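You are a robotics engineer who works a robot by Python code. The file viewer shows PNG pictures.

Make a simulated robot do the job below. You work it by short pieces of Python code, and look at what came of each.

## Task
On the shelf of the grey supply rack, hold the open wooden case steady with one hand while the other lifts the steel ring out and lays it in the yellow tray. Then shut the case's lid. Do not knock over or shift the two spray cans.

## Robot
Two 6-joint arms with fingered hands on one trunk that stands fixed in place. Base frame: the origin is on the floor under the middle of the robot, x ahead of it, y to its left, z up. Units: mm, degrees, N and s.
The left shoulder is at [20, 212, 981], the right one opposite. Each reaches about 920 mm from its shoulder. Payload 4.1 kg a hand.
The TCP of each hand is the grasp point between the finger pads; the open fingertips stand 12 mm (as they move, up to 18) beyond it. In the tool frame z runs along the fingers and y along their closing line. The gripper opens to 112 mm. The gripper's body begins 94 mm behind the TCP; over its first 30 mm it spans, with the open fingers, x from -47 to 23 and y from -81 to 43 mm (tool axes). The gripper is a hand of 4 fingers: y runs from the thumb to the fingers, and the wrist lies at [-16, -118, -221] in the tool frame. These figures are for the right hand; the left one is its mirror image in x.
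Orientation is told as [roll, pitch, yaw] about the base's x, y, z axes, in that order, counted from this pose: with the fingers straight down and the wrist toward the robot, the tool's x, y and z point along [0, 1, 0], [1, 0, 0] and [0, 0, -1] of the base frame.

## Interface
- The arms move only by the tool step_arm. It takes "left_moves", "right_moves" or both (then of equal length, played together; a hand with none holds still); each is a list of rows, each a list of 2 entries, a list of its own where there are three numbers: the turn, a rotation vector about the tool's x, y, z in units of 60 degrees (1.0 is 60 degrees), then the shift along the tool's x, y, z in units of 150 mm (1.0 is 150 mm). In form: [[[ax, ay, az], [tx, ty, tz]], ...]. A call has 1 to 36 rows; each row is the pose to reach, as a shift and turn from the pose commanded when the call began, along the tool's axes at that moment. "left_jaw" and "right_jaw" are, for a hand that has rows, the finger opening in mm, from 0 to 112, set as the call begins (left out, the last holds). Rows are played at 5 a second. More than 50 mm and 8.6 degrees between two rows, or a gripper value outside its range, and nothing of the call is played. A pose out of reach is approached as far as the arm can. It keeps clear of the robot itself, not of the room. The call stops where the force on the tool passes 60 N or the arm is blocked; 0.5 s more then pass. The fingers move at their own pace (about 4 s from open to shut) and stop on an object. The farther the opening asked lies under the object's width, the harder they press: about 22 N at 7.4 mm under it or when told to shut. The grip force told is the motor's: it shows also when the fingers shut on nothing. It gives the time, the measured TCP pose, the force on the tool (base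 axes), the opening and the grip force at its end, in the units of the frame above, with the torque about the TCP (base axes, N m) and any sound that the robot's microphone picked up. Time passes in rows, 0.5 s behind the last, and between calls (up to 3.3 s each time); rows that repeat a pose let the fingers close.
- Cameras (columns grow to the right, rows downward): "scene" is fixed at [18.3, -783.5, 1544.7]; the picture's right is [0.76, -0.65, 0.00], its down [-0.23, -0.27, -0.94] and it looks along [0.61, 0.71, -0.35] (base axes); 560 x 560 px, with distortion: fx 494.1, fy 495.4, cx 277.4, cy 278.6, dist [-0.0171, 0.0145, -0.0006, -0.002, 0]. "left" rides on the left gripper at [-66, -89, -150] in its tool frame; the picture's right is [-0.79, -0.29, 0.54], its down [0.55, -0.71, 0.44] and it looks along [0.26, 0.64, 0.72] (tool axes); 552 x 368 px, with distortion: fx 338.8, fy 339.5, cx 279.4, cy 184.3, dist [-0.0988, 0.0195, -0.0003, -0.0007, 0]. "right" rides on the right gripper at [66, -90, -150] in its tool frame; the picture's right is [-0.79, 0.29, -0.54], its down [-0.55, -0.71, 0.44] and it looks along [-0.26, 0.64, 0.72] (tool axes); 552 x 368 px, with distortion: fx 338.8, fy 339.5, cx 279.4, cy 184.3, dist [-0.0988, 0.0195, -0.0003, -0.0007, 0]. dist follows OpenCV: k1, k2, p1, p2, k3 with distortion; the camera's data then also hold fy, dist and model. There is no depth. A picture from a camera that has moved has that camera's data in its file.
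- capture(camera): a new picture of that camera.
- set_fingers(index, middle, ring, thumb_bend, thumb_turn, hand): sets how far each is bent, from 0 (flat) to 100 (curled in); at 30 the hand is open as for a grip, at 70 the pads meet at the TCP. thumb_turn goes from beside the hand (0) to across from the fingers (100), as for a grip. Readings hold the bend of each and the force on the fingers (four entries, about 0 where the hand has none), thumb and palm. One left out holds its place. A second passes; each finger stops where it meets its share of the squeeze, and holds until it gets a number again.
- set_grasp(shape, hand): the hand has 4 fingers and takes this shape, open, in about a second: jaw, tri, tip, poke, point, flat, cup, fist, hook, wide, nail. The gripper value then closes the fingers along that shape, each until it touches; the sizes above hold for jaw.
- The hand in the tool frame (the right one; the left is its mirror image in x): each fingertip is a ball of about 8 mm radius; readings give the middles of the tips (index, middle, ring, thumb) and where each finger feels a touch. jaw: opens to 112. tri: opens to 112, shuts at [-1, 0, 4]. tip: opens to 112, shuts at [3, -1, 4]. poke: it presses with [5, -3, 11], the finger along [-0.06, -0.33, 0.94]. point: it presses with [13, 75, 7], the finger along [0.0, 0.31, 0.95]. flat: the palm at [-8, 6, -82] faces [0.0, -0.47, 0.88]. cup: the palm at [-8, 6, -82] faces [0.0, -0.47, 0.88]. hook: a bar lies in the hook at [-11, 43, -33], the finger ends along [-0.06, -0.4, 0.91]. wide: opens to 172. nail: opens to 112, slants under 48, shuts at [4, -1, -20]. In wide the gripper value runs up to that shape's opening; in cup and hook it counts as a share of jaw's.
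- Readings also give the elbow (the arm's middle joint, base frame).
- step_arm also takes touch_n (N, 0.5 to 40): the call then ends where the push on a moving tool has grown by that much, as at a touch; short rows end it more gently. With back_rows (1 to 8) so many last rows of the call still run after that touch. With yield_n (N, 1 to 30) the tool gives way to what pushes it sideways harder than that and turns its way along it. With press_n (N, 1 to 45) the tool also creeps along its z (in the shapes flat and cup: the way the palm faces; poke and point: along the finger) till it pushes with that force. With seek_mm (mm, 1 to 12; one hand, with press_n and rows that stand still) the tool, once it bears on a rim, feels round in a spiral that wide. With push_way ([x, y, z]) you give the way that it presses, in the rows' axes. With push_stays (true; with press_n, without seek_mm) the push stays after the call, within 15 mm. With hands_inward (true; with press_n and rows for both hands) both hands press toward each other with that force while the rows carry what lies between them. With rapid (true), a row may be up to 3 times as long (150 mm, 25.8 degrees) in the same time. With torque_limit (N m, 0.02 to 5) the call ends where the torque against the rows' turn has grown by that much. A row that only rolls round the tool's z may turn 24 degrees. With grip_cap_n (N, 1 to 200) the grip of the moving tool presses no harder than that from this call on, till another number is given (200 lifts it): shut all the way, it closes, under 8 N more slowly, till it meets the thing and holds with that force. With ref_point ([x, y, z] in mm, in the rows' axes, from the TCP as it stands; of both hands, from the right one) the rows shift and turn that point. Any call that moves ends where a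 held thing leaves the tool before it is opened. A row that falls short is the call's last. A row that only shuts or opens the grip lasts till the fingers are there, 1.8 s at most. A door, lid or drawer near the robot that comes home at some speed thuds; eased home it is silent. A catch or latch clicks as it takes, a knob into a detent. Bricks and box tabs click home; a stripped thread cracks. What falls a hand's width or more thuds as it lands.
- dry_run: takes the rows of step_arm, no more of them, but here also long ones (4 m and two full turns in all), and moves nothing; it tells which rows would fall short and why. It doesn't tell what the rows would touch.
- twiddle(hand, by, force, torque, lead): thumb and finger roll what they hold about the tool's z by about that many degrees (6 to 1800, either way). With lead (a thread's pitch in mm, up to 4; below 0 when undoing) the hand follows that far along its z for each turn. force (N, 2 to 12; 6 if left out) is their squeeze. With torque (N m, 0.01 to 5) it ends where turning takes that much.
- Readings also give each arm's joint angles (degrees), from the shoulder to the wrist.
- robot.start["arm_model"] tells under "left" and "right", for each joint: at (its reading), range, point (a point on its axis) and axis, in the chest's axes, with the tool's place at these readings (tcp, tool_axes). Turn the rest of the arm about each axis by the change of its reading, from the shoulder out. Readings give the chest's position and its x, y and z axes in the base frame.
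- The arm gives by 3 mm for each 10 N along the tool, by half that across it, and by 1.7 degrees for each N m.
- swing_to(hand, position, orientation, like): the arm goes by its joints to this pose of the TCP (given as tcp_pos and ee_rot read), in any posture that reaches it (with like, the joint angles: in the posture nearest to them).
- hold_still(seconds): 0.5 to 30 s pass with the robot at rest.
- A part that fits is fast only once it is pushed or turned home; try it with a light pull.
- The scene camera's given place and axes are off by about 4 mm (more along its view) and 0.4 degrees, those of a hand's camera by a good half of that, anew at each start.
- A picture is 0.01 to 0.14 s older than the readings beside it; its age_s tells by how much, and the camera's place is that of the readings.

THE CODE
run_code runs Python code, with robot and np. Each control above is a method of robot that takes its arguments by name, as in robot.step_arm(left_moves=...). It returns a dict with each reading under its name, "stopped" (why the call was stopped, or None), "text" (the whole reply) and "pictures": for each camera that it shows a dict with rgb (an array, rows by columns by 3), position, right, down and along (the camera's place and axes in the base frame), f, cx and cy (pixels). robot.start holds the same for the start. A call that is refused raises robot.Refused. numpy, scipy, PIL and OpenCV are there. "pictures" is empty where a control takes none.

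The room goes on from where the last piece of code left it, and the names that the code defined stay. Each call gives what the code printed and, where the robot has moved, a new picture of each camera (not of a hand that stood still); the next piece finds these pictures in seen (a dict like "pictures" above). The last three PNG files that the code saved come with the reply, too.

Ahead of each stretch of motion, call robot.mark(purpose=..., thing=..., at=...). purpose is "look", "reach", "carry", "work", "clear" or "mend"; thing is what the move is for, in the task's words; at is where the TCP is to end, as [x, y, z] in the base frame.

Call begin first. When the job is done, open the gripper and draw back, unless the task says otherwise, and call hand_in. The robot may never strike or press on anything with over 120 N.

Request:
begin()

```text
The code runs in /workdir/runs/start0.
time: 0.0
left_tcp_pos: [294.5, 129.0, 1338.0]
left_ee_rot: [0.0, 0.0, -4.9]
left_force: [0.5, 0.0, 0.4]
left_wrist_torque: [0.0, 0.01, 0.02]
left_gripper_width: 111.6
left_gripper_force: 0.0
left_shape: jaw
left_bend: [30.0, 30.0, 30.0, 30.0, 97.0]
left_finger forces: [0.1, 0.0, 0.0, 0.1, 0.0, 0.0]
left_fingertips: [[-12.3, 63.2, 3.6], [10.0, 63.7, 3.9], [33.8, 63.4, -0.3], [0.0, -63.7, 2.5]]
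left_joint angles: [-67.1, 1.3, 0.0, 72.5, -40.7, 100.9, 45.6]
left_elbow: [38.0, 300.8, 1347.2]
right_tcp_pos: [334.7, -204.6, 1336.6]
right_ee_rot: [0.0, 0.0, -4.9]
right_force: [-0.8, -0.8, 0.2]
right_wrist_torque: [-0.01, 0.0, -0.01]
right_gripper_width: 111.5
right_gripper_force: 0.1
right_shape: jaw
right_bend: [30.0, 30.0, 30.0, 30.0, 97.0]
right_finger forces: [0.0, 0.0, 0.0, 0.0, 0.1, 0.1]
right_fingertips: [[11.6, 62.7, 4.2], [-11.6, 64.3, 3.3], [-34.4, 63.8, -0.3], [0.0, -64.4, 2.2]]
right_joint angles: [-54.9, 0.3, 0.0, 69.6, -43.3, 100.1, 41.1]
right_elbow: [42.3, -309.8, 1341.7]
chest position: [-1.0, -0.5, 979.9]
chest axes: [[1.0, 0.0, 0.0], [0.0, 1.0, 0.0], [0.0, 0.0, 1.0]]
at 0 s; pictures: scene, right, left
```

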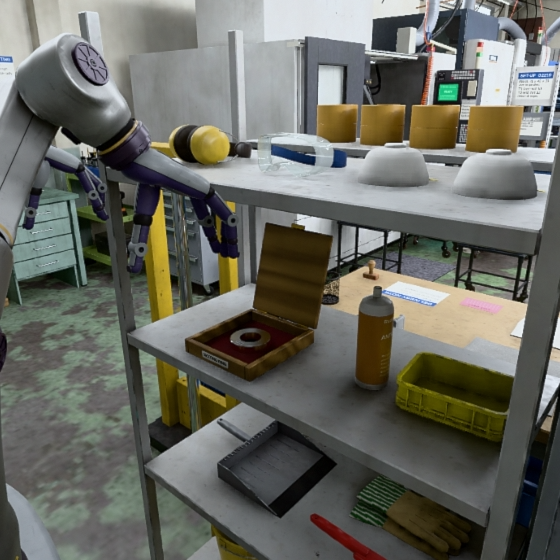

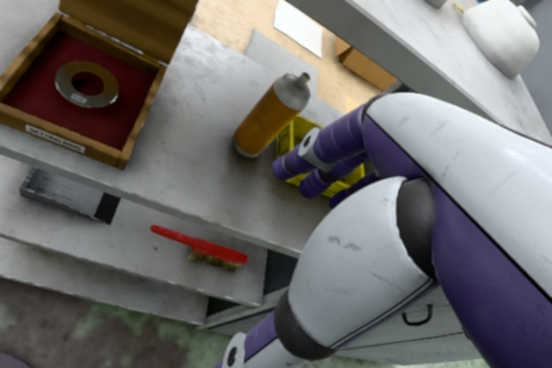

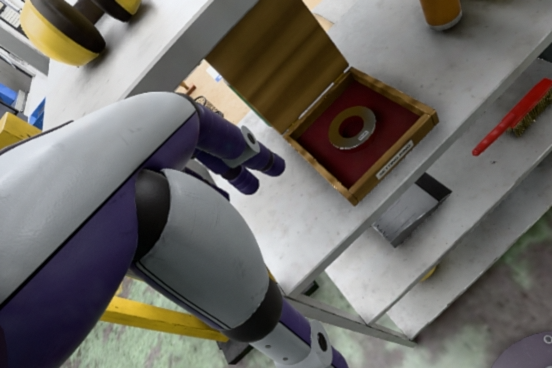

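```python
import numpy as np, cv2, json
from PIL import Image
S=robot.start
print(S.keys())
for k,p in S['pictures'].items():
    print(k,{a:(b if a!='rgb' else b.shape) for a,b in p.items()})
print(json.dumps(S['arm_model'],default=str))
def save(p,name,box=None,s=2):
    im=Image.fromarray(p['rgb'])
    if box: im=im.crop(box)
    im=im.resize((int(im.width*s),int(im.height*s)),Image.BICUBIC); im.save(name)
P0=S['pictures']
save(P0['scene'],'scene0.png',s=2.5);save(P0['left'],'left0.png',s=2.5);save(P0['right'],'right0.png',s=2.5)
```

```text
dict_keys(['stopped', 'text', 'time', 'left_tcp_pos', 'left_ee_rot', 'left_force', 'left_wrist_torque', 'left_gripper_width', 'left_gripper_force', 'left_shape', 'left_bend', 'left_finger forces', 'left_fingertips', 'left_joint angles', 'left_elbow', 'right_tcp_pos', 'right_ee_rot', 'right_force', 'right_wrist_torque', 'right_gripper_width', 'right_gripper_force', 'right_shape', 'right_bend', 'right_finger forces', 'right_fingertips', 'right_joint angles', 'right_elbow', 'chest position', 'chest axes', 'pictures', 'arm_model'])
scene {'position': array([  18.3, -783.5, 1544.7]), 'right': array([ 0.7611, -0.6487,  0.    ]), 'down': array([-0.2291, -0.2688, -0.9355]), 'along': array([ 0.6069,  0.712 , -0.3533]), 'f': 494.1, 'cx': 277.4, 'cy': 278.6, 'fy': 495.4, 'dist': array([-0.0171,  0.0145, -0.0006, -0.002 ,  0.    ]), 'model': 'radial', 'age_s': 0.114, 'rgb': (560, 560, 3)}
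right {'position': array([ 251.1, -131.2, 1487.6]), 'right': array([ 0.2173, -0.8153,  0.5366]), 'down': array([-0.7542, -0.4893, -0.438 ]), 'along': array([ 0.6197, -0.3095, -0.7213]), 'f': 338.8, 'cx': 279.4, 'cy': 184.3, 'fy': 339.5, 'dist': array([-0.0988,  0.0195, -0.0003, -0.0007,  0.    ]), 'model': 'radial', 'age_s': 0.041, 'rgb': (368, 552, 3)}
left {'position': array([ 198.9,   70.6, 1488.1]), 'right': array([-0.3532, -0.7649, -0.5387]), 'down': array([-0.6606,  0.6116, -0.4354]), 'along': array([ 0.6625,  0.2021, -0.7212]), 'f': 338.8, 'cx': 279.4, 'cy': 184.3, 'fy': 339.5, 'dist': array([-0.0988,  0.0195, -0.0003, -0.0007,  0.    ]), 'model': 'radial', 'age_s': 0.043, 'rgb': (368, 552, 3)}
{"left": {"at": [-67.09, 1.3, 0.0, 72.52, -40.67, 100.92, 45.59], "range": [[-129.0, 129.0], [-84.0, 118.0], [0.0, 0.0], [2.0, 147.0], [-164.0, 164.0], [-115.0, 115.0], [-172.0, 172.0]], "point": [[20.0, 156.6, -151.4], [20.0, 211.9, 0.0], [21.0, 248.0, 105.7], [37.4, 300.5, 362.9], [67.1, 255.1, 443.3], [177.8, 155.3, 578.0], [219.7, 151.7, 522.1]], "axis": [[0.0, 0.3429, 0.9394], [0.9211, 0.3657, -0.1335], [0.0, 0.0, 0.0], [0.9211, 0.3657, -0.1335], [-0.3739, 0.7355, -0.5651], [0.6279, 0.6491, 0.4294], [-0.5995, 0.0515, 0.7988]], "slides": [false, false, false, false, false, false, false], "tcp": [294.1, 128.7, 356.7], "tool_axes": [[0.0849, 0.9964, -0.0005], [0.9964, -0.0849, -0.0002], [-0.0002, -0.0005, -1.0]]}, "right": {"at": [-54.87, 0.31, 0.0, 69.62, -43.33, 100.06, 41.12], "range": [[-129.0, 129.0], [-84.0, 118.0], [0.0, 0.0], [2.0, 147.0], [-164.0, 164.0], [-115.0, 115.0], [-172.0, 172.0]], "point": [[20.0, -156.6, -151.4], [20.0, -211.9, 0.0], [20.4, -249.7, 105.1], [42.1, -310.0, 360.2], [83.5, -277.0, 441.4], [215.4, -211.4, 578.0], [257.4, -215.0, 522.1]], "axis":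 [[0.0, 0.3429, -0.9394], [-0.8179, 0.5405, 0.1973], [0.0, 0.0, 0.0], [-0.8179, 0.5405, 0.1973], [0.5405, 0.604, 0.5857], [-0.4595, 0.7951, -0.3959], [0.5996, -0.0511, -0.7987]], "slides": [false, false, false, false, false, false, false], "tcp": [334.6, -205.0, 356.6], "tool_axes": [[0.0848, 0.9964, -0.0002], [0.9964, -0.0848, -0.0001], [-0.0001, -0.0001, -1.0]]}}
at 0 s; pictures: scene0.png, left0.png, right0.png
```

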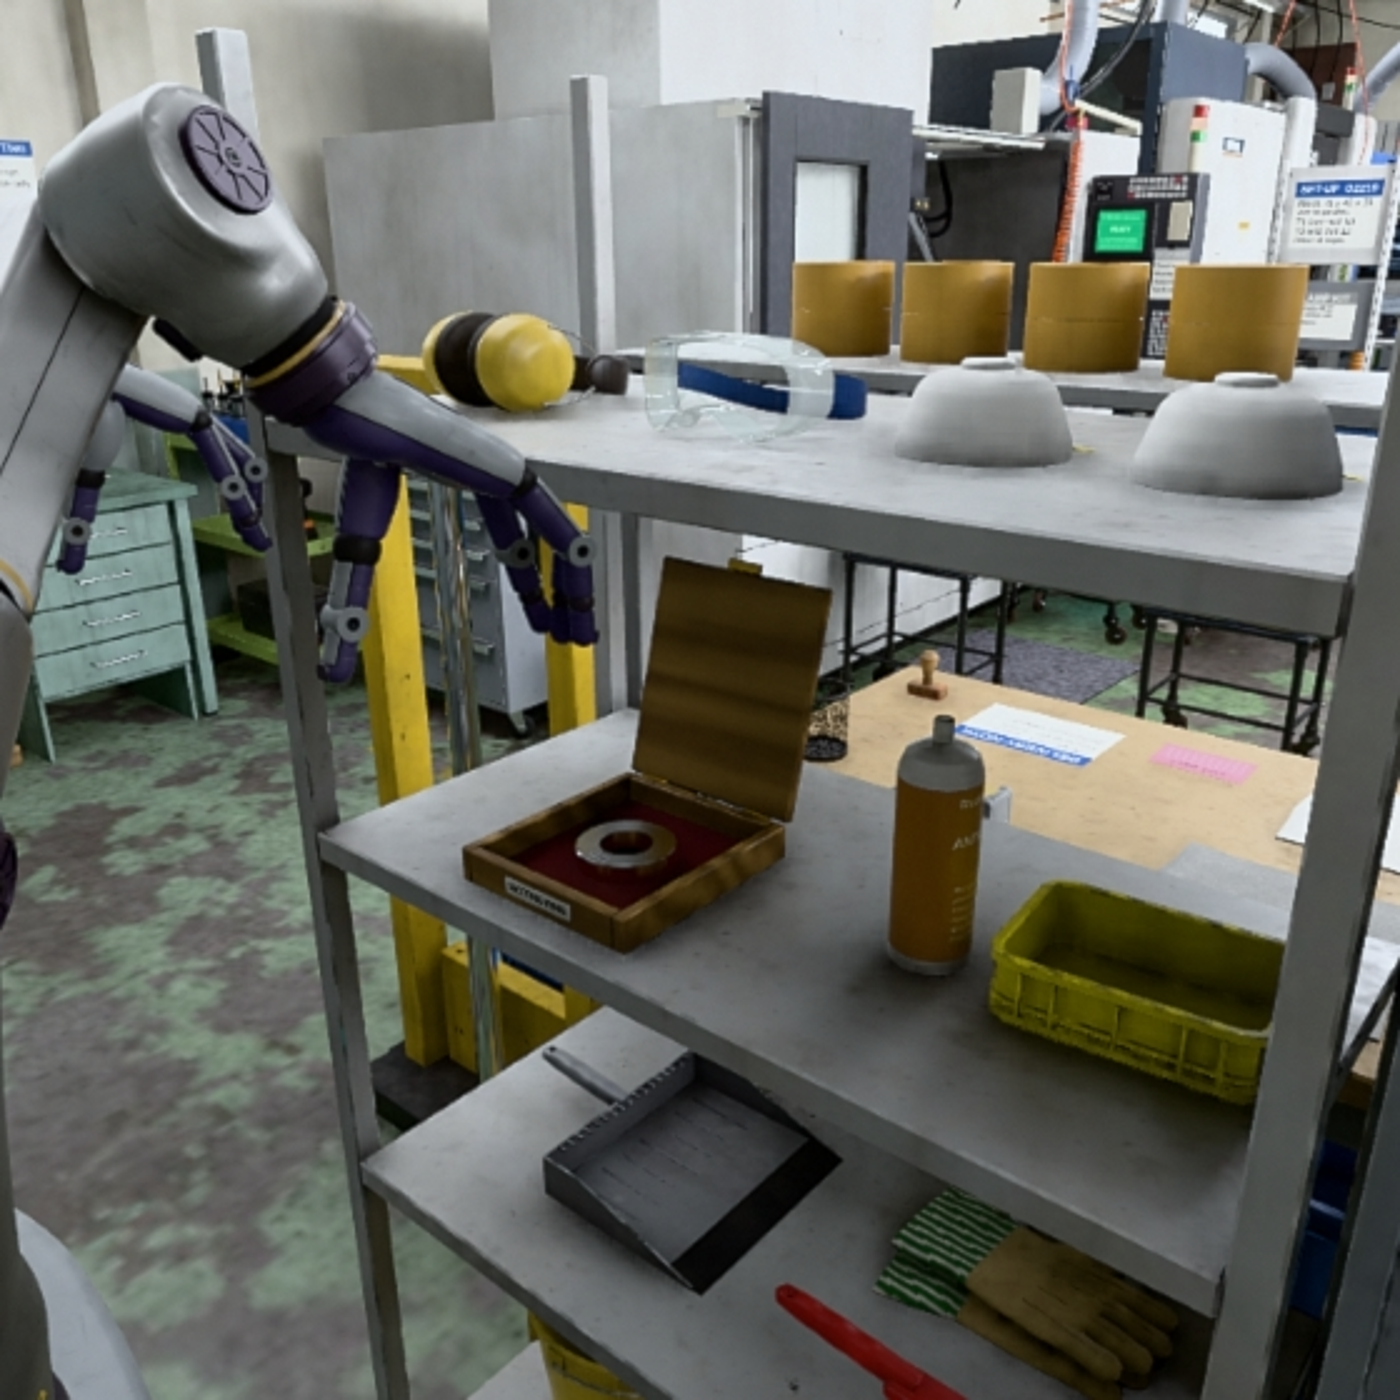

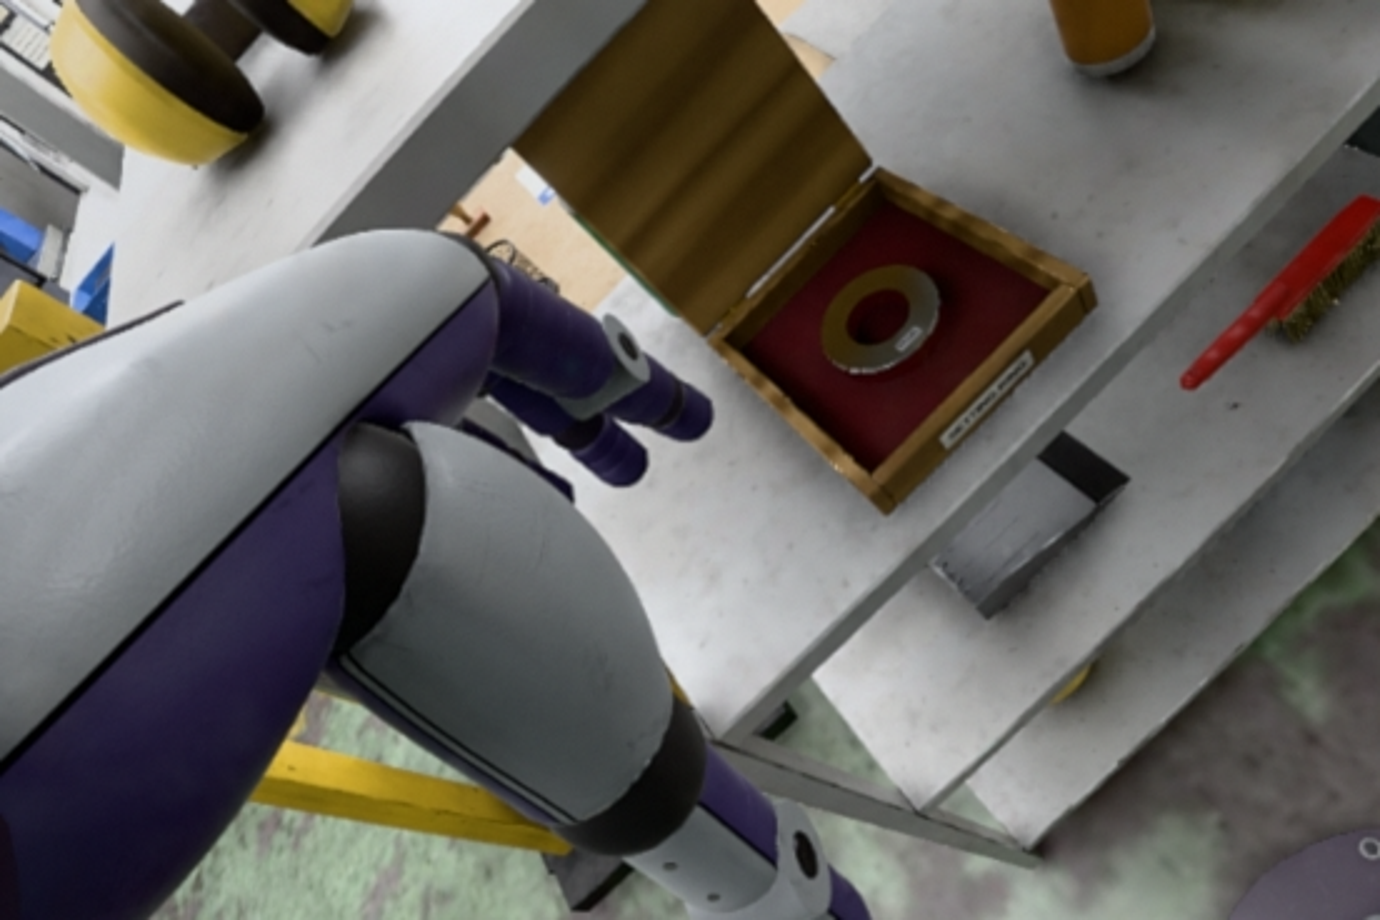

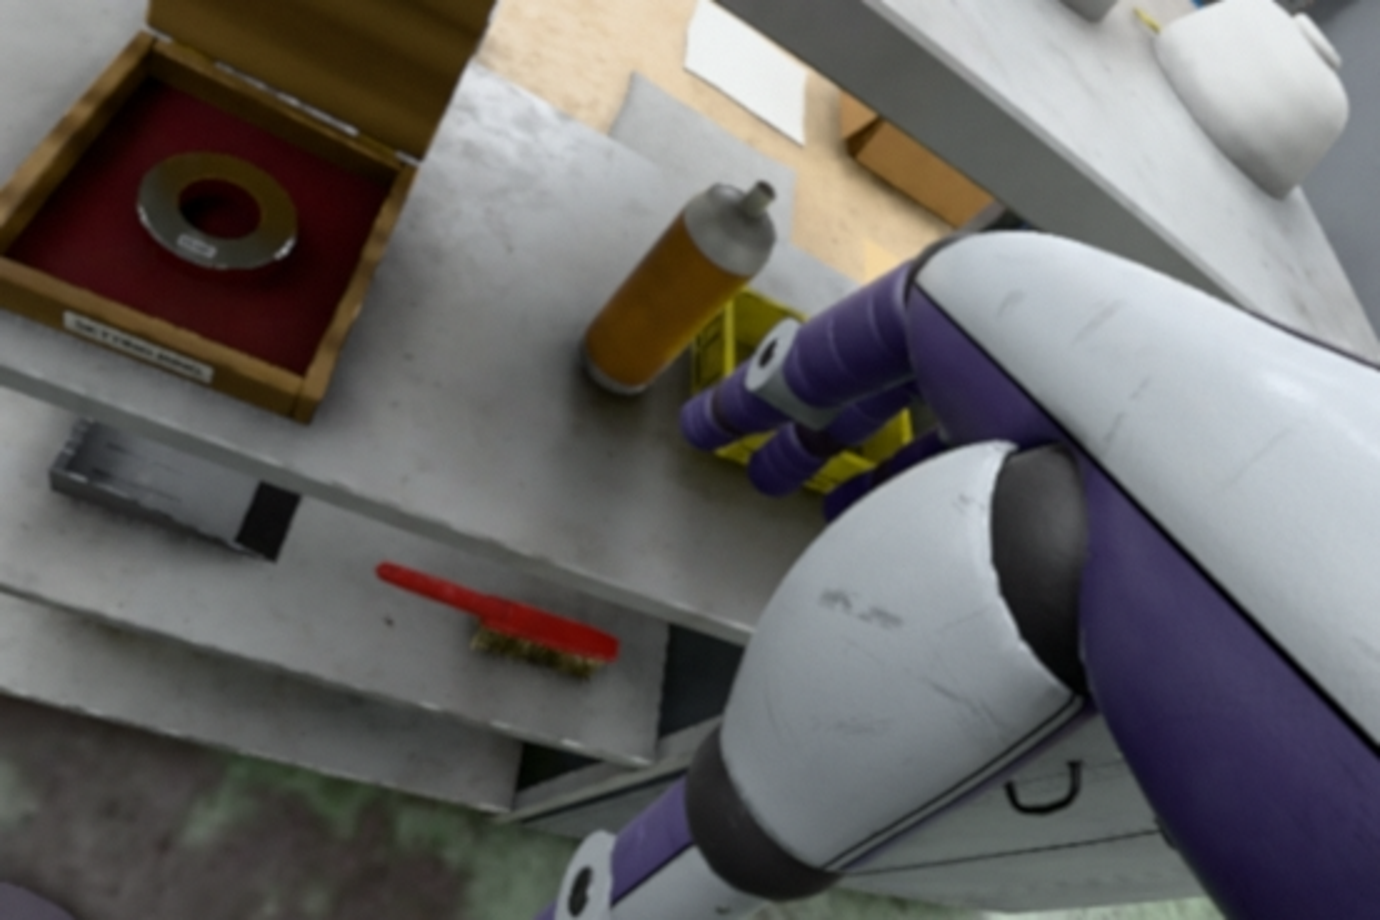

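```python
from PIL import ImageDraw
def crop(p,name,box,s=8,grid=10,gamma=0.7):
    a=(255*(p['rgb']/255.)**gamma).astype(np.uint8)
    im=Image.fromarray(a).crop(box)
    im=im.resize((int(im.width*s),int(im.height*s)),Image.BICUBIC)
    d=ImageDraw.Draw(im)
    x0,y0,x1,y1=box
    if grid:
        for x in range((x0//grid+1)*grid,x1,grid):
            X=(x-x0+0.5)*s; d.line([(X,0),(X,10)],fill=(0,255,255)); d.text((X+2,10),str(x),fill=(0,255,255))
            for y in range((y0//grid+1)*grid,y1,grid):
                Y=(y-y0+0.5)*s; d.ellipse([X-1,Y-1,X+1,Y+1],fill=(0,255,255))
        for y in range((y0//grid+1)*grid,y1,grid):
            Y=(y-y0+0.5)*s; d.line([(0,Y),(10,Y)],fill=(0,255,255)); d.text((12,Y-5),str(y),fill=(0,255,255))
    im.save(name); return im
crop(P0['scene'],'a.png',(175,210,345,390),s=7)
crop(P0['left'],'b.png',(195,0,450,215),s=5.5)
crop(P0['right'],'c.png',(0,0,210,180),s=6.5)
```

```text
at 0 s; pictures: a.png, b.png, c.png
```

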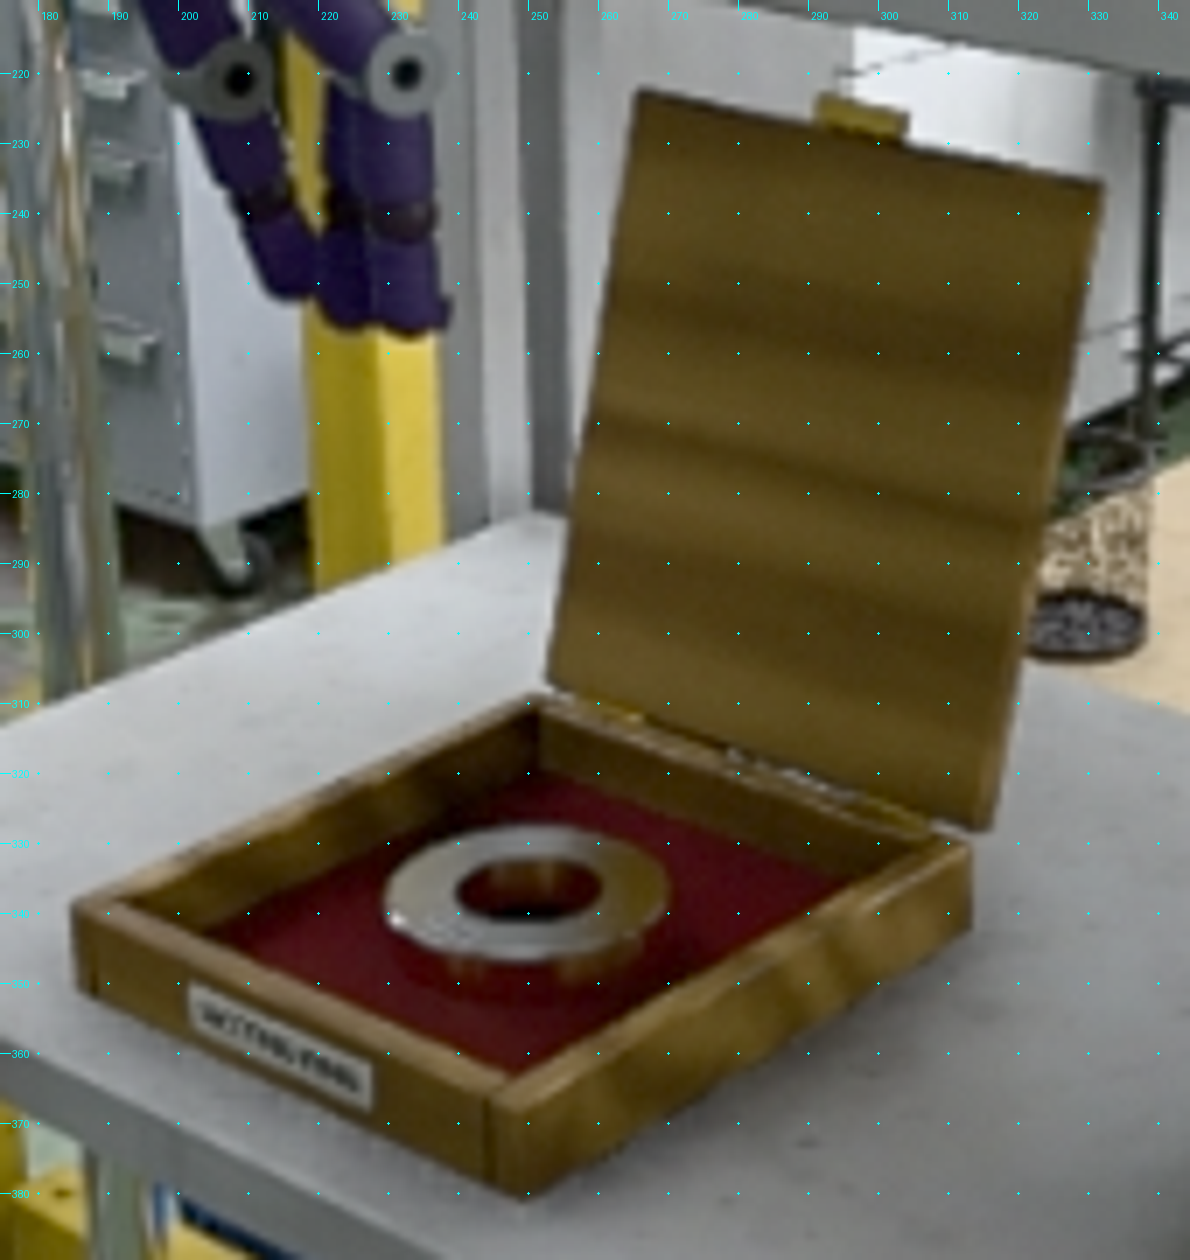

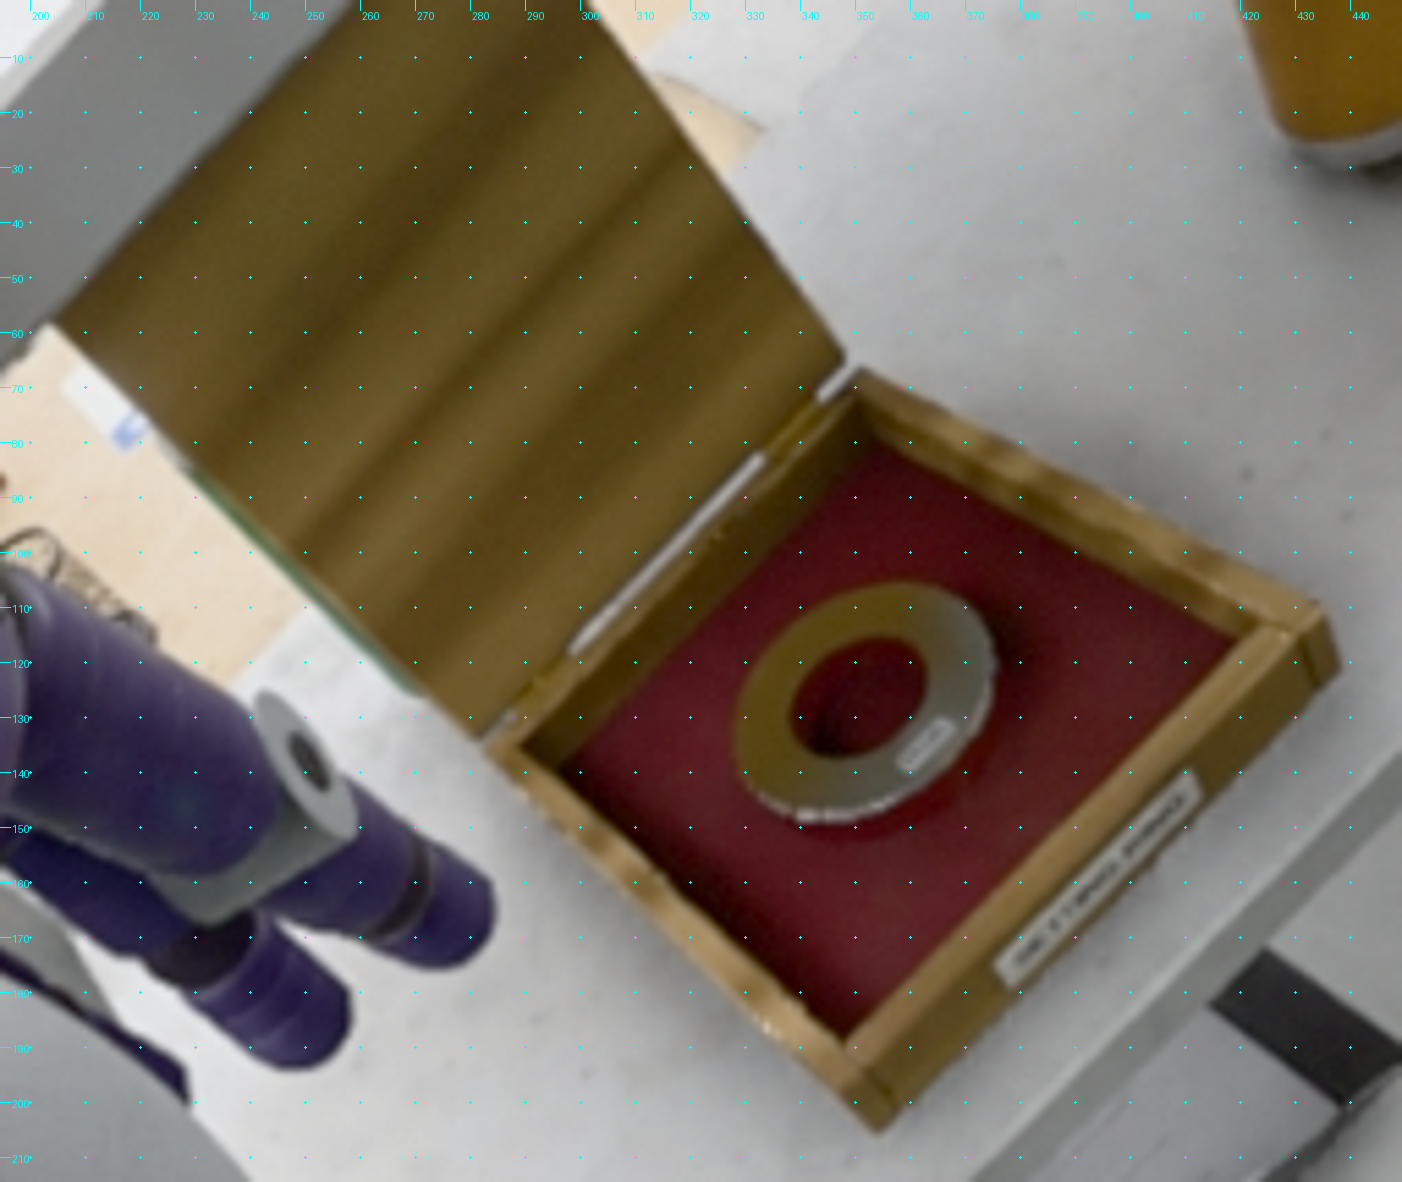

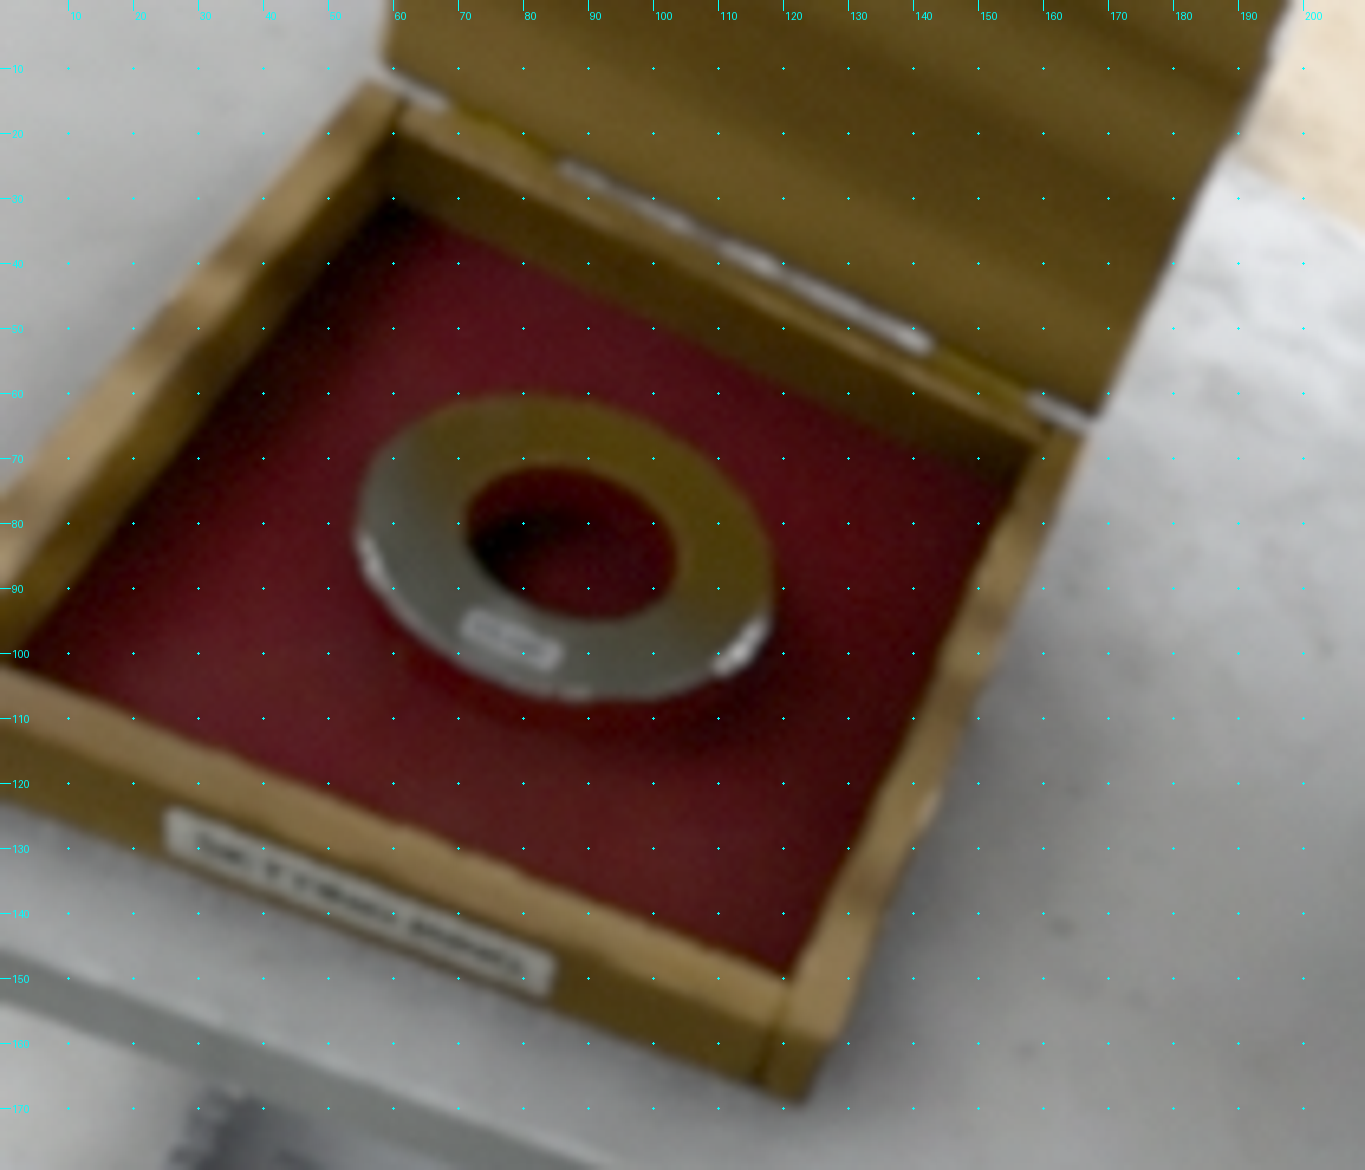

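```python
np.set_printoptions(precision=1,suppress=True,linewidth=160)
def Kd(p): return np.array([[p['f'],0,p['cx']],[0,p.get('fy',p['f']),p['cy']],[0,0,1.]]), np.array(p.get('dist',np.zeros(5)),float)
def Rc(p):
    R=np.array([p['right'],p['down'],p['along']],float); u,s,v=np.linalg.svd(R); return u@v
def ray(p,uv):
    K,d=Kd(p)
    n=cv2.undistortPointsIter(np.array([[uv]],float),K,d,None,None,(3,100,1e-9))[0,0]
    v=Rc(p).T@np.array([n[0],n[1],1]); return np.array(p['position'],float),v/np.linalg.norm(v)
def proj(p,X):
    K,d=Kd(p); X=np.atleast_2d(np.array(X,float)); c=(X-p['position'])@Rc(p).T
    return cv2.projectPoints(c,np.zeros(3),np.zeros(3),K,d)[0][:,0]
def tri(*obs):
    A=np.zeros((3,3));b=np.zeros(3)
    for p,uv in obs:
        o,v=ray(p,uv);M=np.eye(3)-np.outer(v,v);A+=M;b+=M@o
    X=np.linalg.solve(A,b)
    return X,[np.round(proj(p,X)[0]-uv,1) for p,uv in obs]
def onp(p,uv,val,ax=2):
    o,v=ray(p,uv); return o+v*(val-o[ax])/v[ax]
sc,L,R=P0['scene'],P0['left'],P0['right']
pts={
'FRtop':[(sc,(249.3,368)),(L,(435.5,111)),(R,(128,158))],
'FRbot':[(sc,(249.5,381)),(L,(438,121)),(R,(123,169))],
'FLtop':[(sc,(184.7,338.7)),(L,(348.5,197))],
'FLbot':[(sc,(185.7,350.7)),(L,(354,205.5))],
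'BLtop':[(sc,(251,308.5)),(L,(282,135)),(R,(56.5,11.5))],
'BRtop':[(sc,(313.3,330.3)),(L,(351,66)),(R,(167,66))],
'ring':[(sc,(249.8,336.7)),(L,(351,126.7)),(R,(87,83.3))],
'lidBL':[(sc,(252.7,307)),(L,(281,134)),(R,(58.5,9))],
'lidBR':[(sc,(314.5,328.3)),(L,(348.3,64.5)),(R,(168.5,63.5))],
}
for k,o in pts.items(): print(k,*tri(*o))
crop(sc,'a.png',(340,270,560,480),s=6)
crop(R,'b.png',(220,60,390,220),s=7)
crop(sc,'c.png',(80,130,300,380),s=5)
```

```text
FRtop [ 539.1  -83.7 1023.8] [array([-0.5, -0.2]), array([-1.4,  0.2]), array([1.2, 1.4])]
FRbot [538.9 -83.3 993.3] [array([-0.5, -0.3]), array([-0.3,  1.2]), array([ 2. , -0.1])]
FLtop [ 505.2  108.  1025.9] [array([ 0.5, -0.5]), array([0.5, 0.8])]
FLbot [507.1 111.3 993.1] [array([ 0.4, -0.4]), array([0.4, 0.6])]
BLtop [ 722.5  148.2 1025.7] [array([-0.1, -1.3]), array([-0.3,  2. ]), array([2.9, 1.6])]
BRtop [ 754.4  -47.8 1025.5] [array([-0.4, -0.5]), array([-1.,  1.]), array([1.8, 1.3])]
ring [ 628.8   32.9 1019. ] [array([-0.7, -0.4]), array([-0.7,  1.3]), array([2.7, 0.8])]
lidBL [ 727.8  148.7 1027.2] [array([-0.4, -0.9]), array([-0.8,  1.3]), array([2.6, 1.8])]
lidBR [ 759.9  -46.5 1028.2] [array([-0.3, -0.4]), array([-0.7,  0.9]), array([1.4, 0.9])]
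at 0 s; pictures: a.png, b.png, c.png
```

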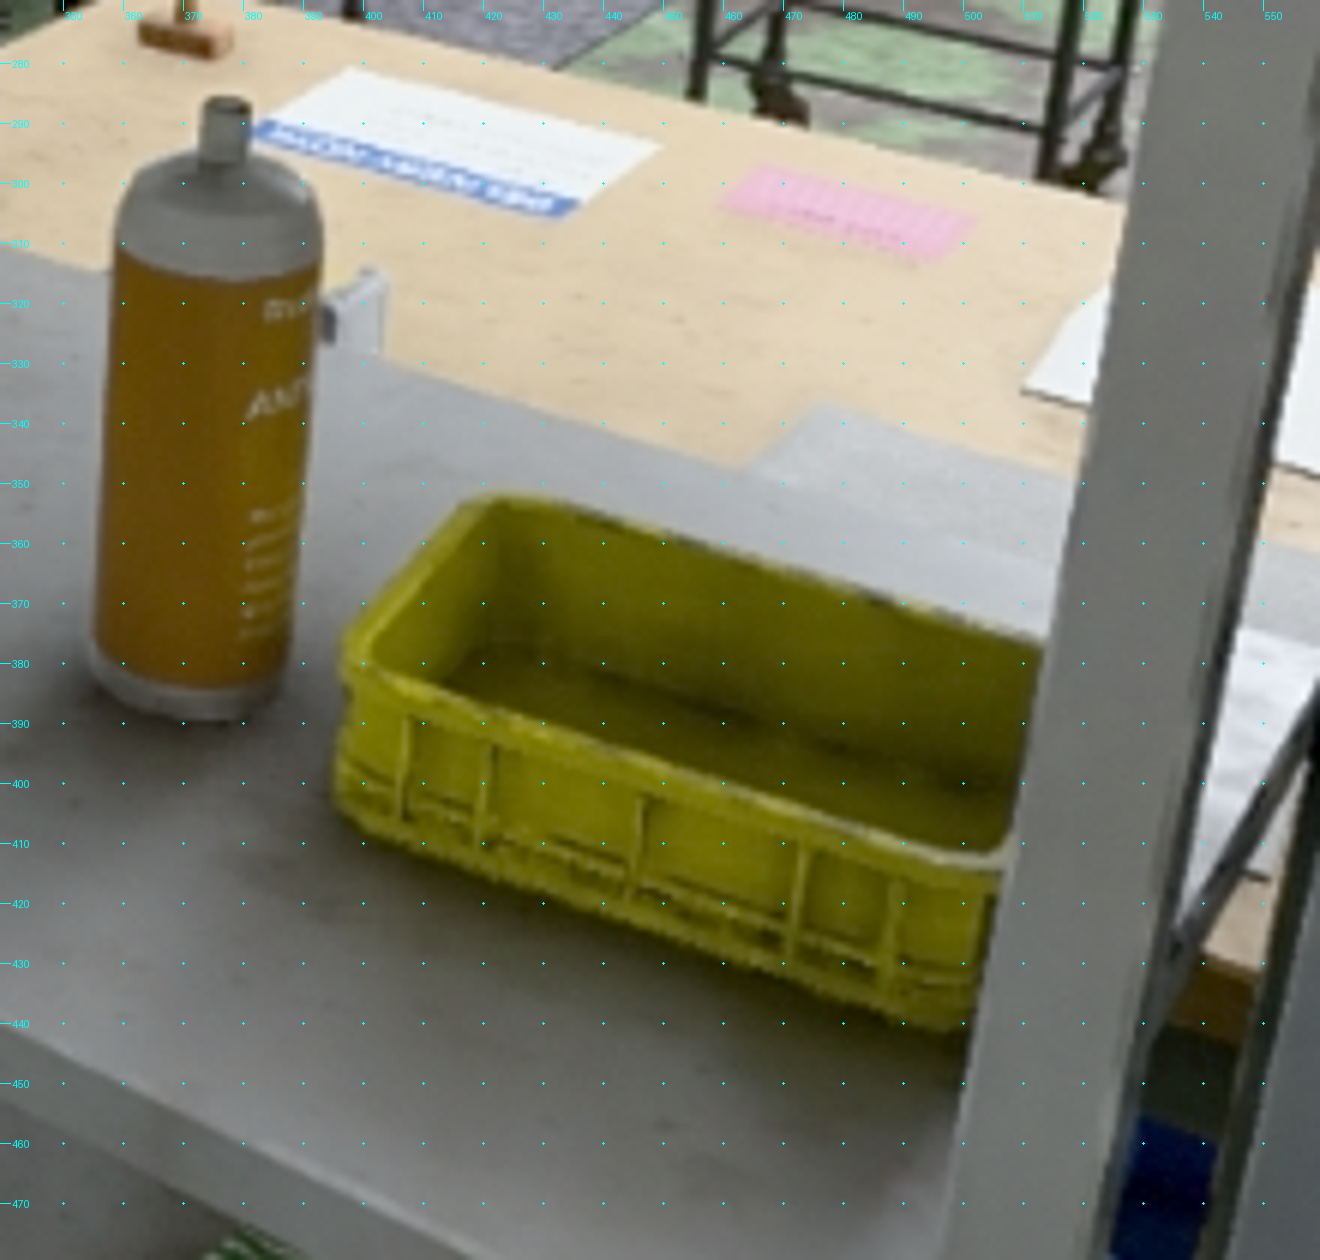

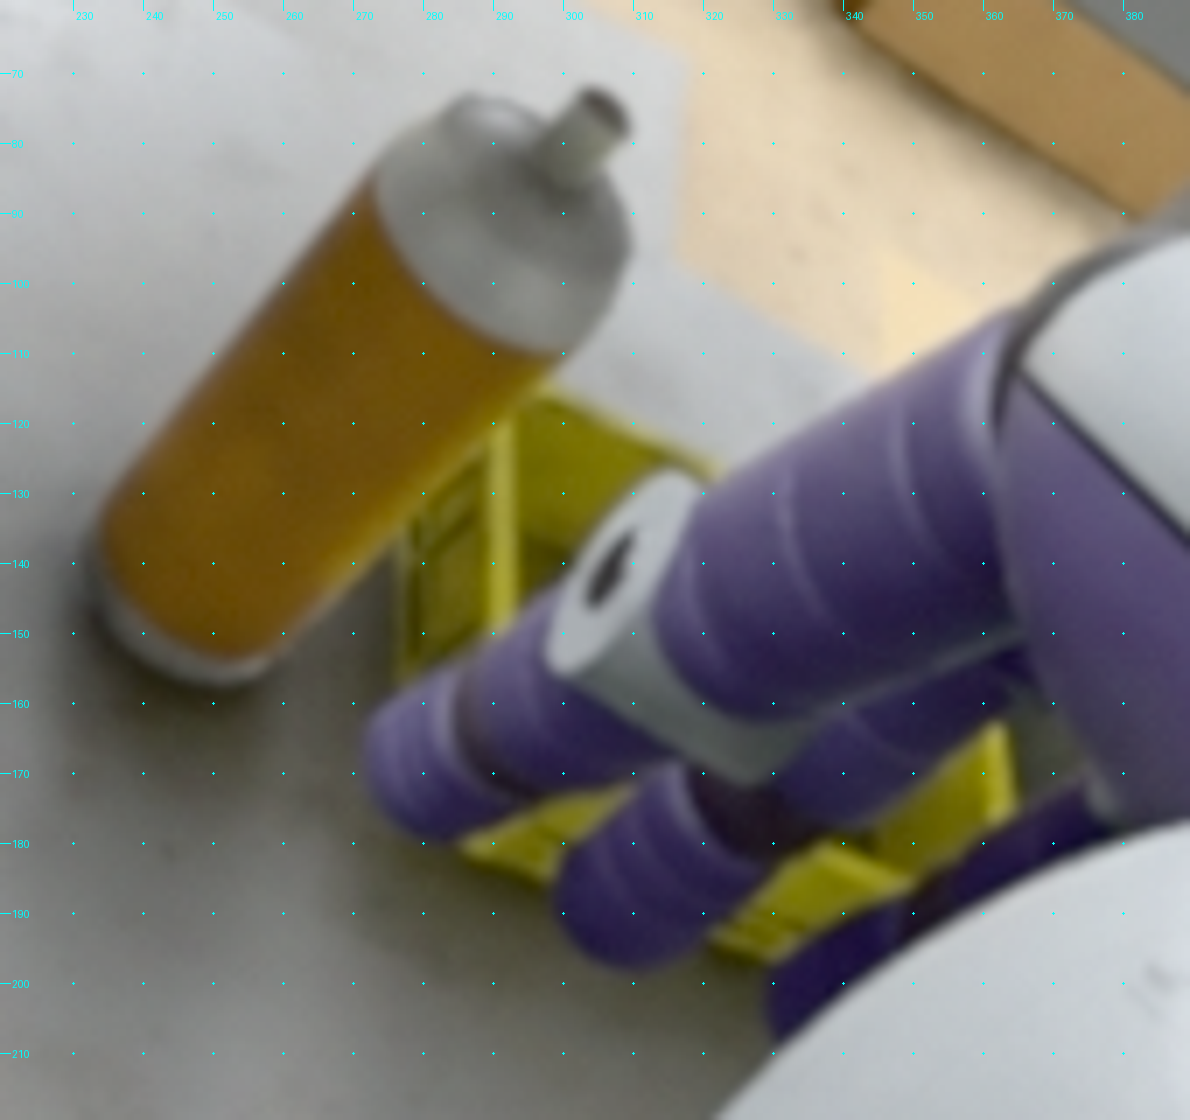

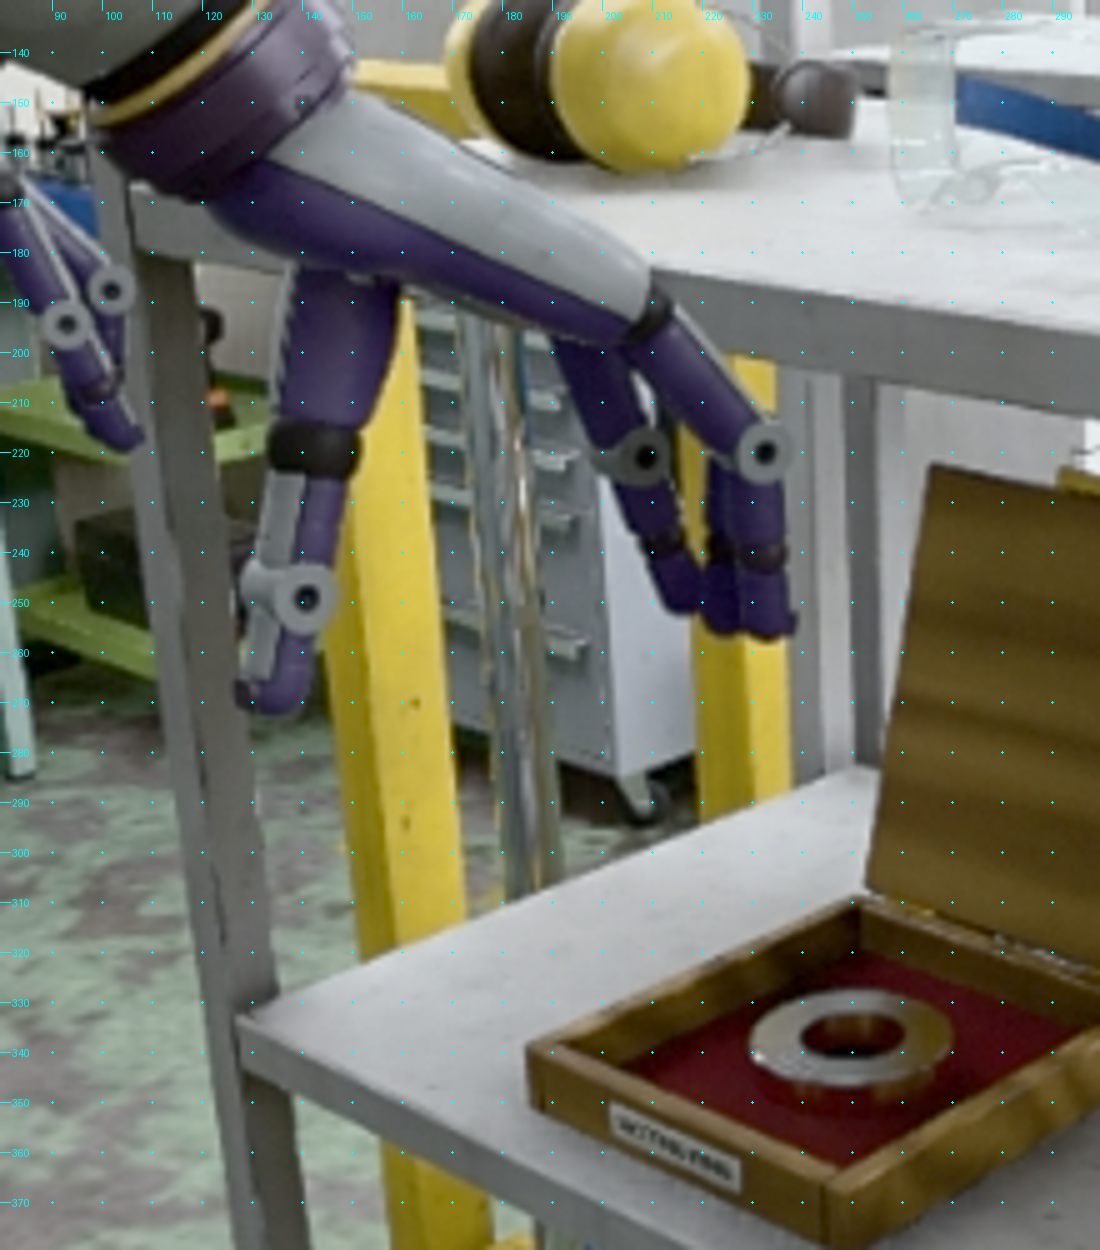

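```python
Z=993
print('shelf corners scene', [onp(sc,u,Z) for u in [(127.5,333),(486,513),(251,283),(340,443),(463,347)]])
print('shelf edge L',[onp(L,np.array(u)/2.5,Z) for u in [(716,738),(1000,476),(1378,78),(600,305),(832,62)]])
print('shelf edge R',[onp(R,np.array(u)/2.5,Z) for u in [(0,366),(400,512),(750,628),(475,60),(610,135)]])
print('can top',tri((sc,(377.3,287)),(R,(305.5,75))))
print('can base', onp(sc,(371,380.5),Z), onp(R,(248,143),Z),onp(L,(441,16),Z))
print('tray BL top',tri((sc,(421,352)),(R,(294,116))))
for z in (1045,1050,1055,1060):
    print(z,[onp(sc,u,z) for u in [(394.5,380),(420,350.5),(504,415.5),(513,377)]],[onp(R,u,z) for u in [(290,113),(366,192)]])
print('tray bottom',[onp(sc,u,Z) for u in [(395,405),(402,410),(495,441.5)]])
# upper shelf
for x in (460,470,480,490):
    print(x,[onp(sc,u,x,0) for u in [(106,166),(106,180),(539,231),(535,255),(300,196),(300,212)]])
    print('  L',[onp(L,np.array(u)/2.5,x,0) for u in [(520,10),(330,225),(640,5),(445,220)]])
    print('  R',[onp(R,np.array(u)/2.5,x,0) for u in [(870,5),(1250,310),(725,5),(1000,200)]])
```

```text
shelf corners scene [array([442.7, 280. , 993. ]), array([ 585.6, -571.2,  993. ]), array([879.2, 352.2, 993. ]), array([ 539.1, -335.3,  993. ]), array([1003.3, -292.6,  993. ])]
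shelf edge L [array([445.8, 289.8, 993. ]), array([479.3,  37. , 993. ]), array([ 542. , -316.8,  993. ]), array([905.9, 223.6, 993. ]), array([ 962.4, -108. ,  993. ])]
shelf edge R [array([475.5,  71.1, 993. ]), array([ 512.3, -156.8,  993. ]), array([ 559.7, -422.3,  993. ]), array([952.1, -18.3, 993. ]), array([ 976.2, -157.6,  993. ])]
can top (array([ 724.6, -246. , 1199.9]), [array([-0.1,  0.2]), array([ 0.2, -0.2])])
can base [ 729.7 -244.8  993. ] [ 727.6 -251.2  993. ] [ 735.7 -252.3  993. ]
tray BL top (array([ 804.7, -305.4, 1056.7]), [array([-0.2,  0.3]), array([ 0.2, -0.3])])
1045 [array([ 697.2, -323. , 1045. ]), array([ 828.8, -288.4, 1045. ]), array([ 747.1, -508.5, 1045. ]), array([ 875.2, -462.8, 1045. ])] [array([ 819.2, -299. , 1045. ]), array([ 742.4, -527.1, 1045. ])]
1050 [array([ 690.4, -327.6, 1050. ]), array([ 820.7, -293.4, 1050. ]), array([ 739.8, -511.3, 1050. ]), array([ 866.6, -466. , 1050. ])] [array([ 812.8, -297.1, 1050. ]), array([ 736.8, -522.7, 1050. ])]
1055 [array([ 683.6, -332.2, 1055. ]), array([ 812.6, -298.4, 1055. ]), array([ 732.5, -514. , 1055. ]), array([ 858. , -469.2, 1055. ])] [array([ 806.4, -295.2, 1055. ]), array([ 731.3, -518.2, 1055. ])]
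1060 [array([ 676.8, -336.8, 1060. ]), array([ 804.5, -303.3, 1060. ]), array([ 725.2, -516.8, 1060. ]), array([ 849.4, -472.4, 1060. ])] [array([ 800. , -293.3, 1060. ]), array([ 725.7, -513.7, 1060. ])]
tray bottom [array([ 697.8, -329.2,  993. ]), array([ 694.9, -347.4,  993. ]), array([ 741.3, -504.5,  993. ])]
460 [array([ 460. ,  332.6, 1387.6]), array([ 460. ,  342.5, 1354.8]), array([ 460. , -616.1, 1432.4]), array([ 460. , -616.6, 1410.7]), array([ 460. , -311.2, 1416.6]), array([ 460. , -311.7, 1395.3])]
  L [array([ 460. ,   78.4, 1401.4]), array([ 460. ,  166.2, 1395.7]), array([ 460. ,   50.3, 1378.3]), array([ 460. ,  140.9, 1370.7])]
  R [array([ 460. , -171.5, 1417.1]), array([ 460. , -309.5, 1424.7]), array([ 460. , -144.3, 1395.1]), array([ 460. , -232.3, 1400.9])]
470 [array([ 470. ,  357.9, 1384. ]), array([ 470. ,  368. , 1350.5]), array([ 470. , -612.3, 1429.9]), array([ 470. , -612.8, 1407.7]), array([ 470. , -300.5, 1413.7]), array([ 470. , -301. , 1391.9])]
  L [array([ 470. ,   78.7, 1398.1]), array([ 470. ,  169.8, 1392.1]), array([ 470. ,   49.6, 1374.1]), array([ 470. ,  143.5, 1366.2])]
  R [array([ 470. , -173.4, 1413.7]), array([ 470. , -318. , 1421.7]), array([ 470. , -145. , 1390.7]), array([ 470. , -237.1, 1396.8])]
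480 [array([ 480. ,  383.2, 1380.4]), array([ 480. ,  393.5, 1346.3]), array([ 480. , -608.5, 1427.3]), array([ 480. , -609.1, 1404.7]), array([ 480. , -289.8, 1410.8]), array([ 480. , -290.3, 1388.6])]
  L [array([ 480. ,   79. , 1394.8]), array([ 480. ,  173.5, 1388.6]), array([ 480. ,   48.8, 1369.9]), array([ 480. ,  146.2, 1361.7])]
  R [array([ 480. , -175.3, 1410.3]), array([ 480. , -326.5, 1418.6]), array([ 480. , -145.6, 1386.3]), array([ 480. , -242. , 1392.6])]
490 [array([ 490. ,  408.4, 1376.9]), array([ 490.,  419., 1342.]), array([ 490. , -604.8, 1424.8]), array([ 490. , -605.3, 1401.6]), array([ 490. , -279.1, 1407.9]), array([ 490. , -279.6, 1385.2])]
  L [array([ 490. ,   79.3, 1391.5]), array([ 490. ,  177.2, 1385.1]), array([ 490. ,   48. , 1365.7]), array([ 490. ,  148.9, 1357.2])]
  R [array([ 490. , -177.3, 1406.9]), array([ 490. , -335.1, 1415.6]), array([ 490. , -146.2, 1381.8]), array([ 490. , -246.8, 1388.5])]
at 0 s; pictures: none, as the robot has not moved
```

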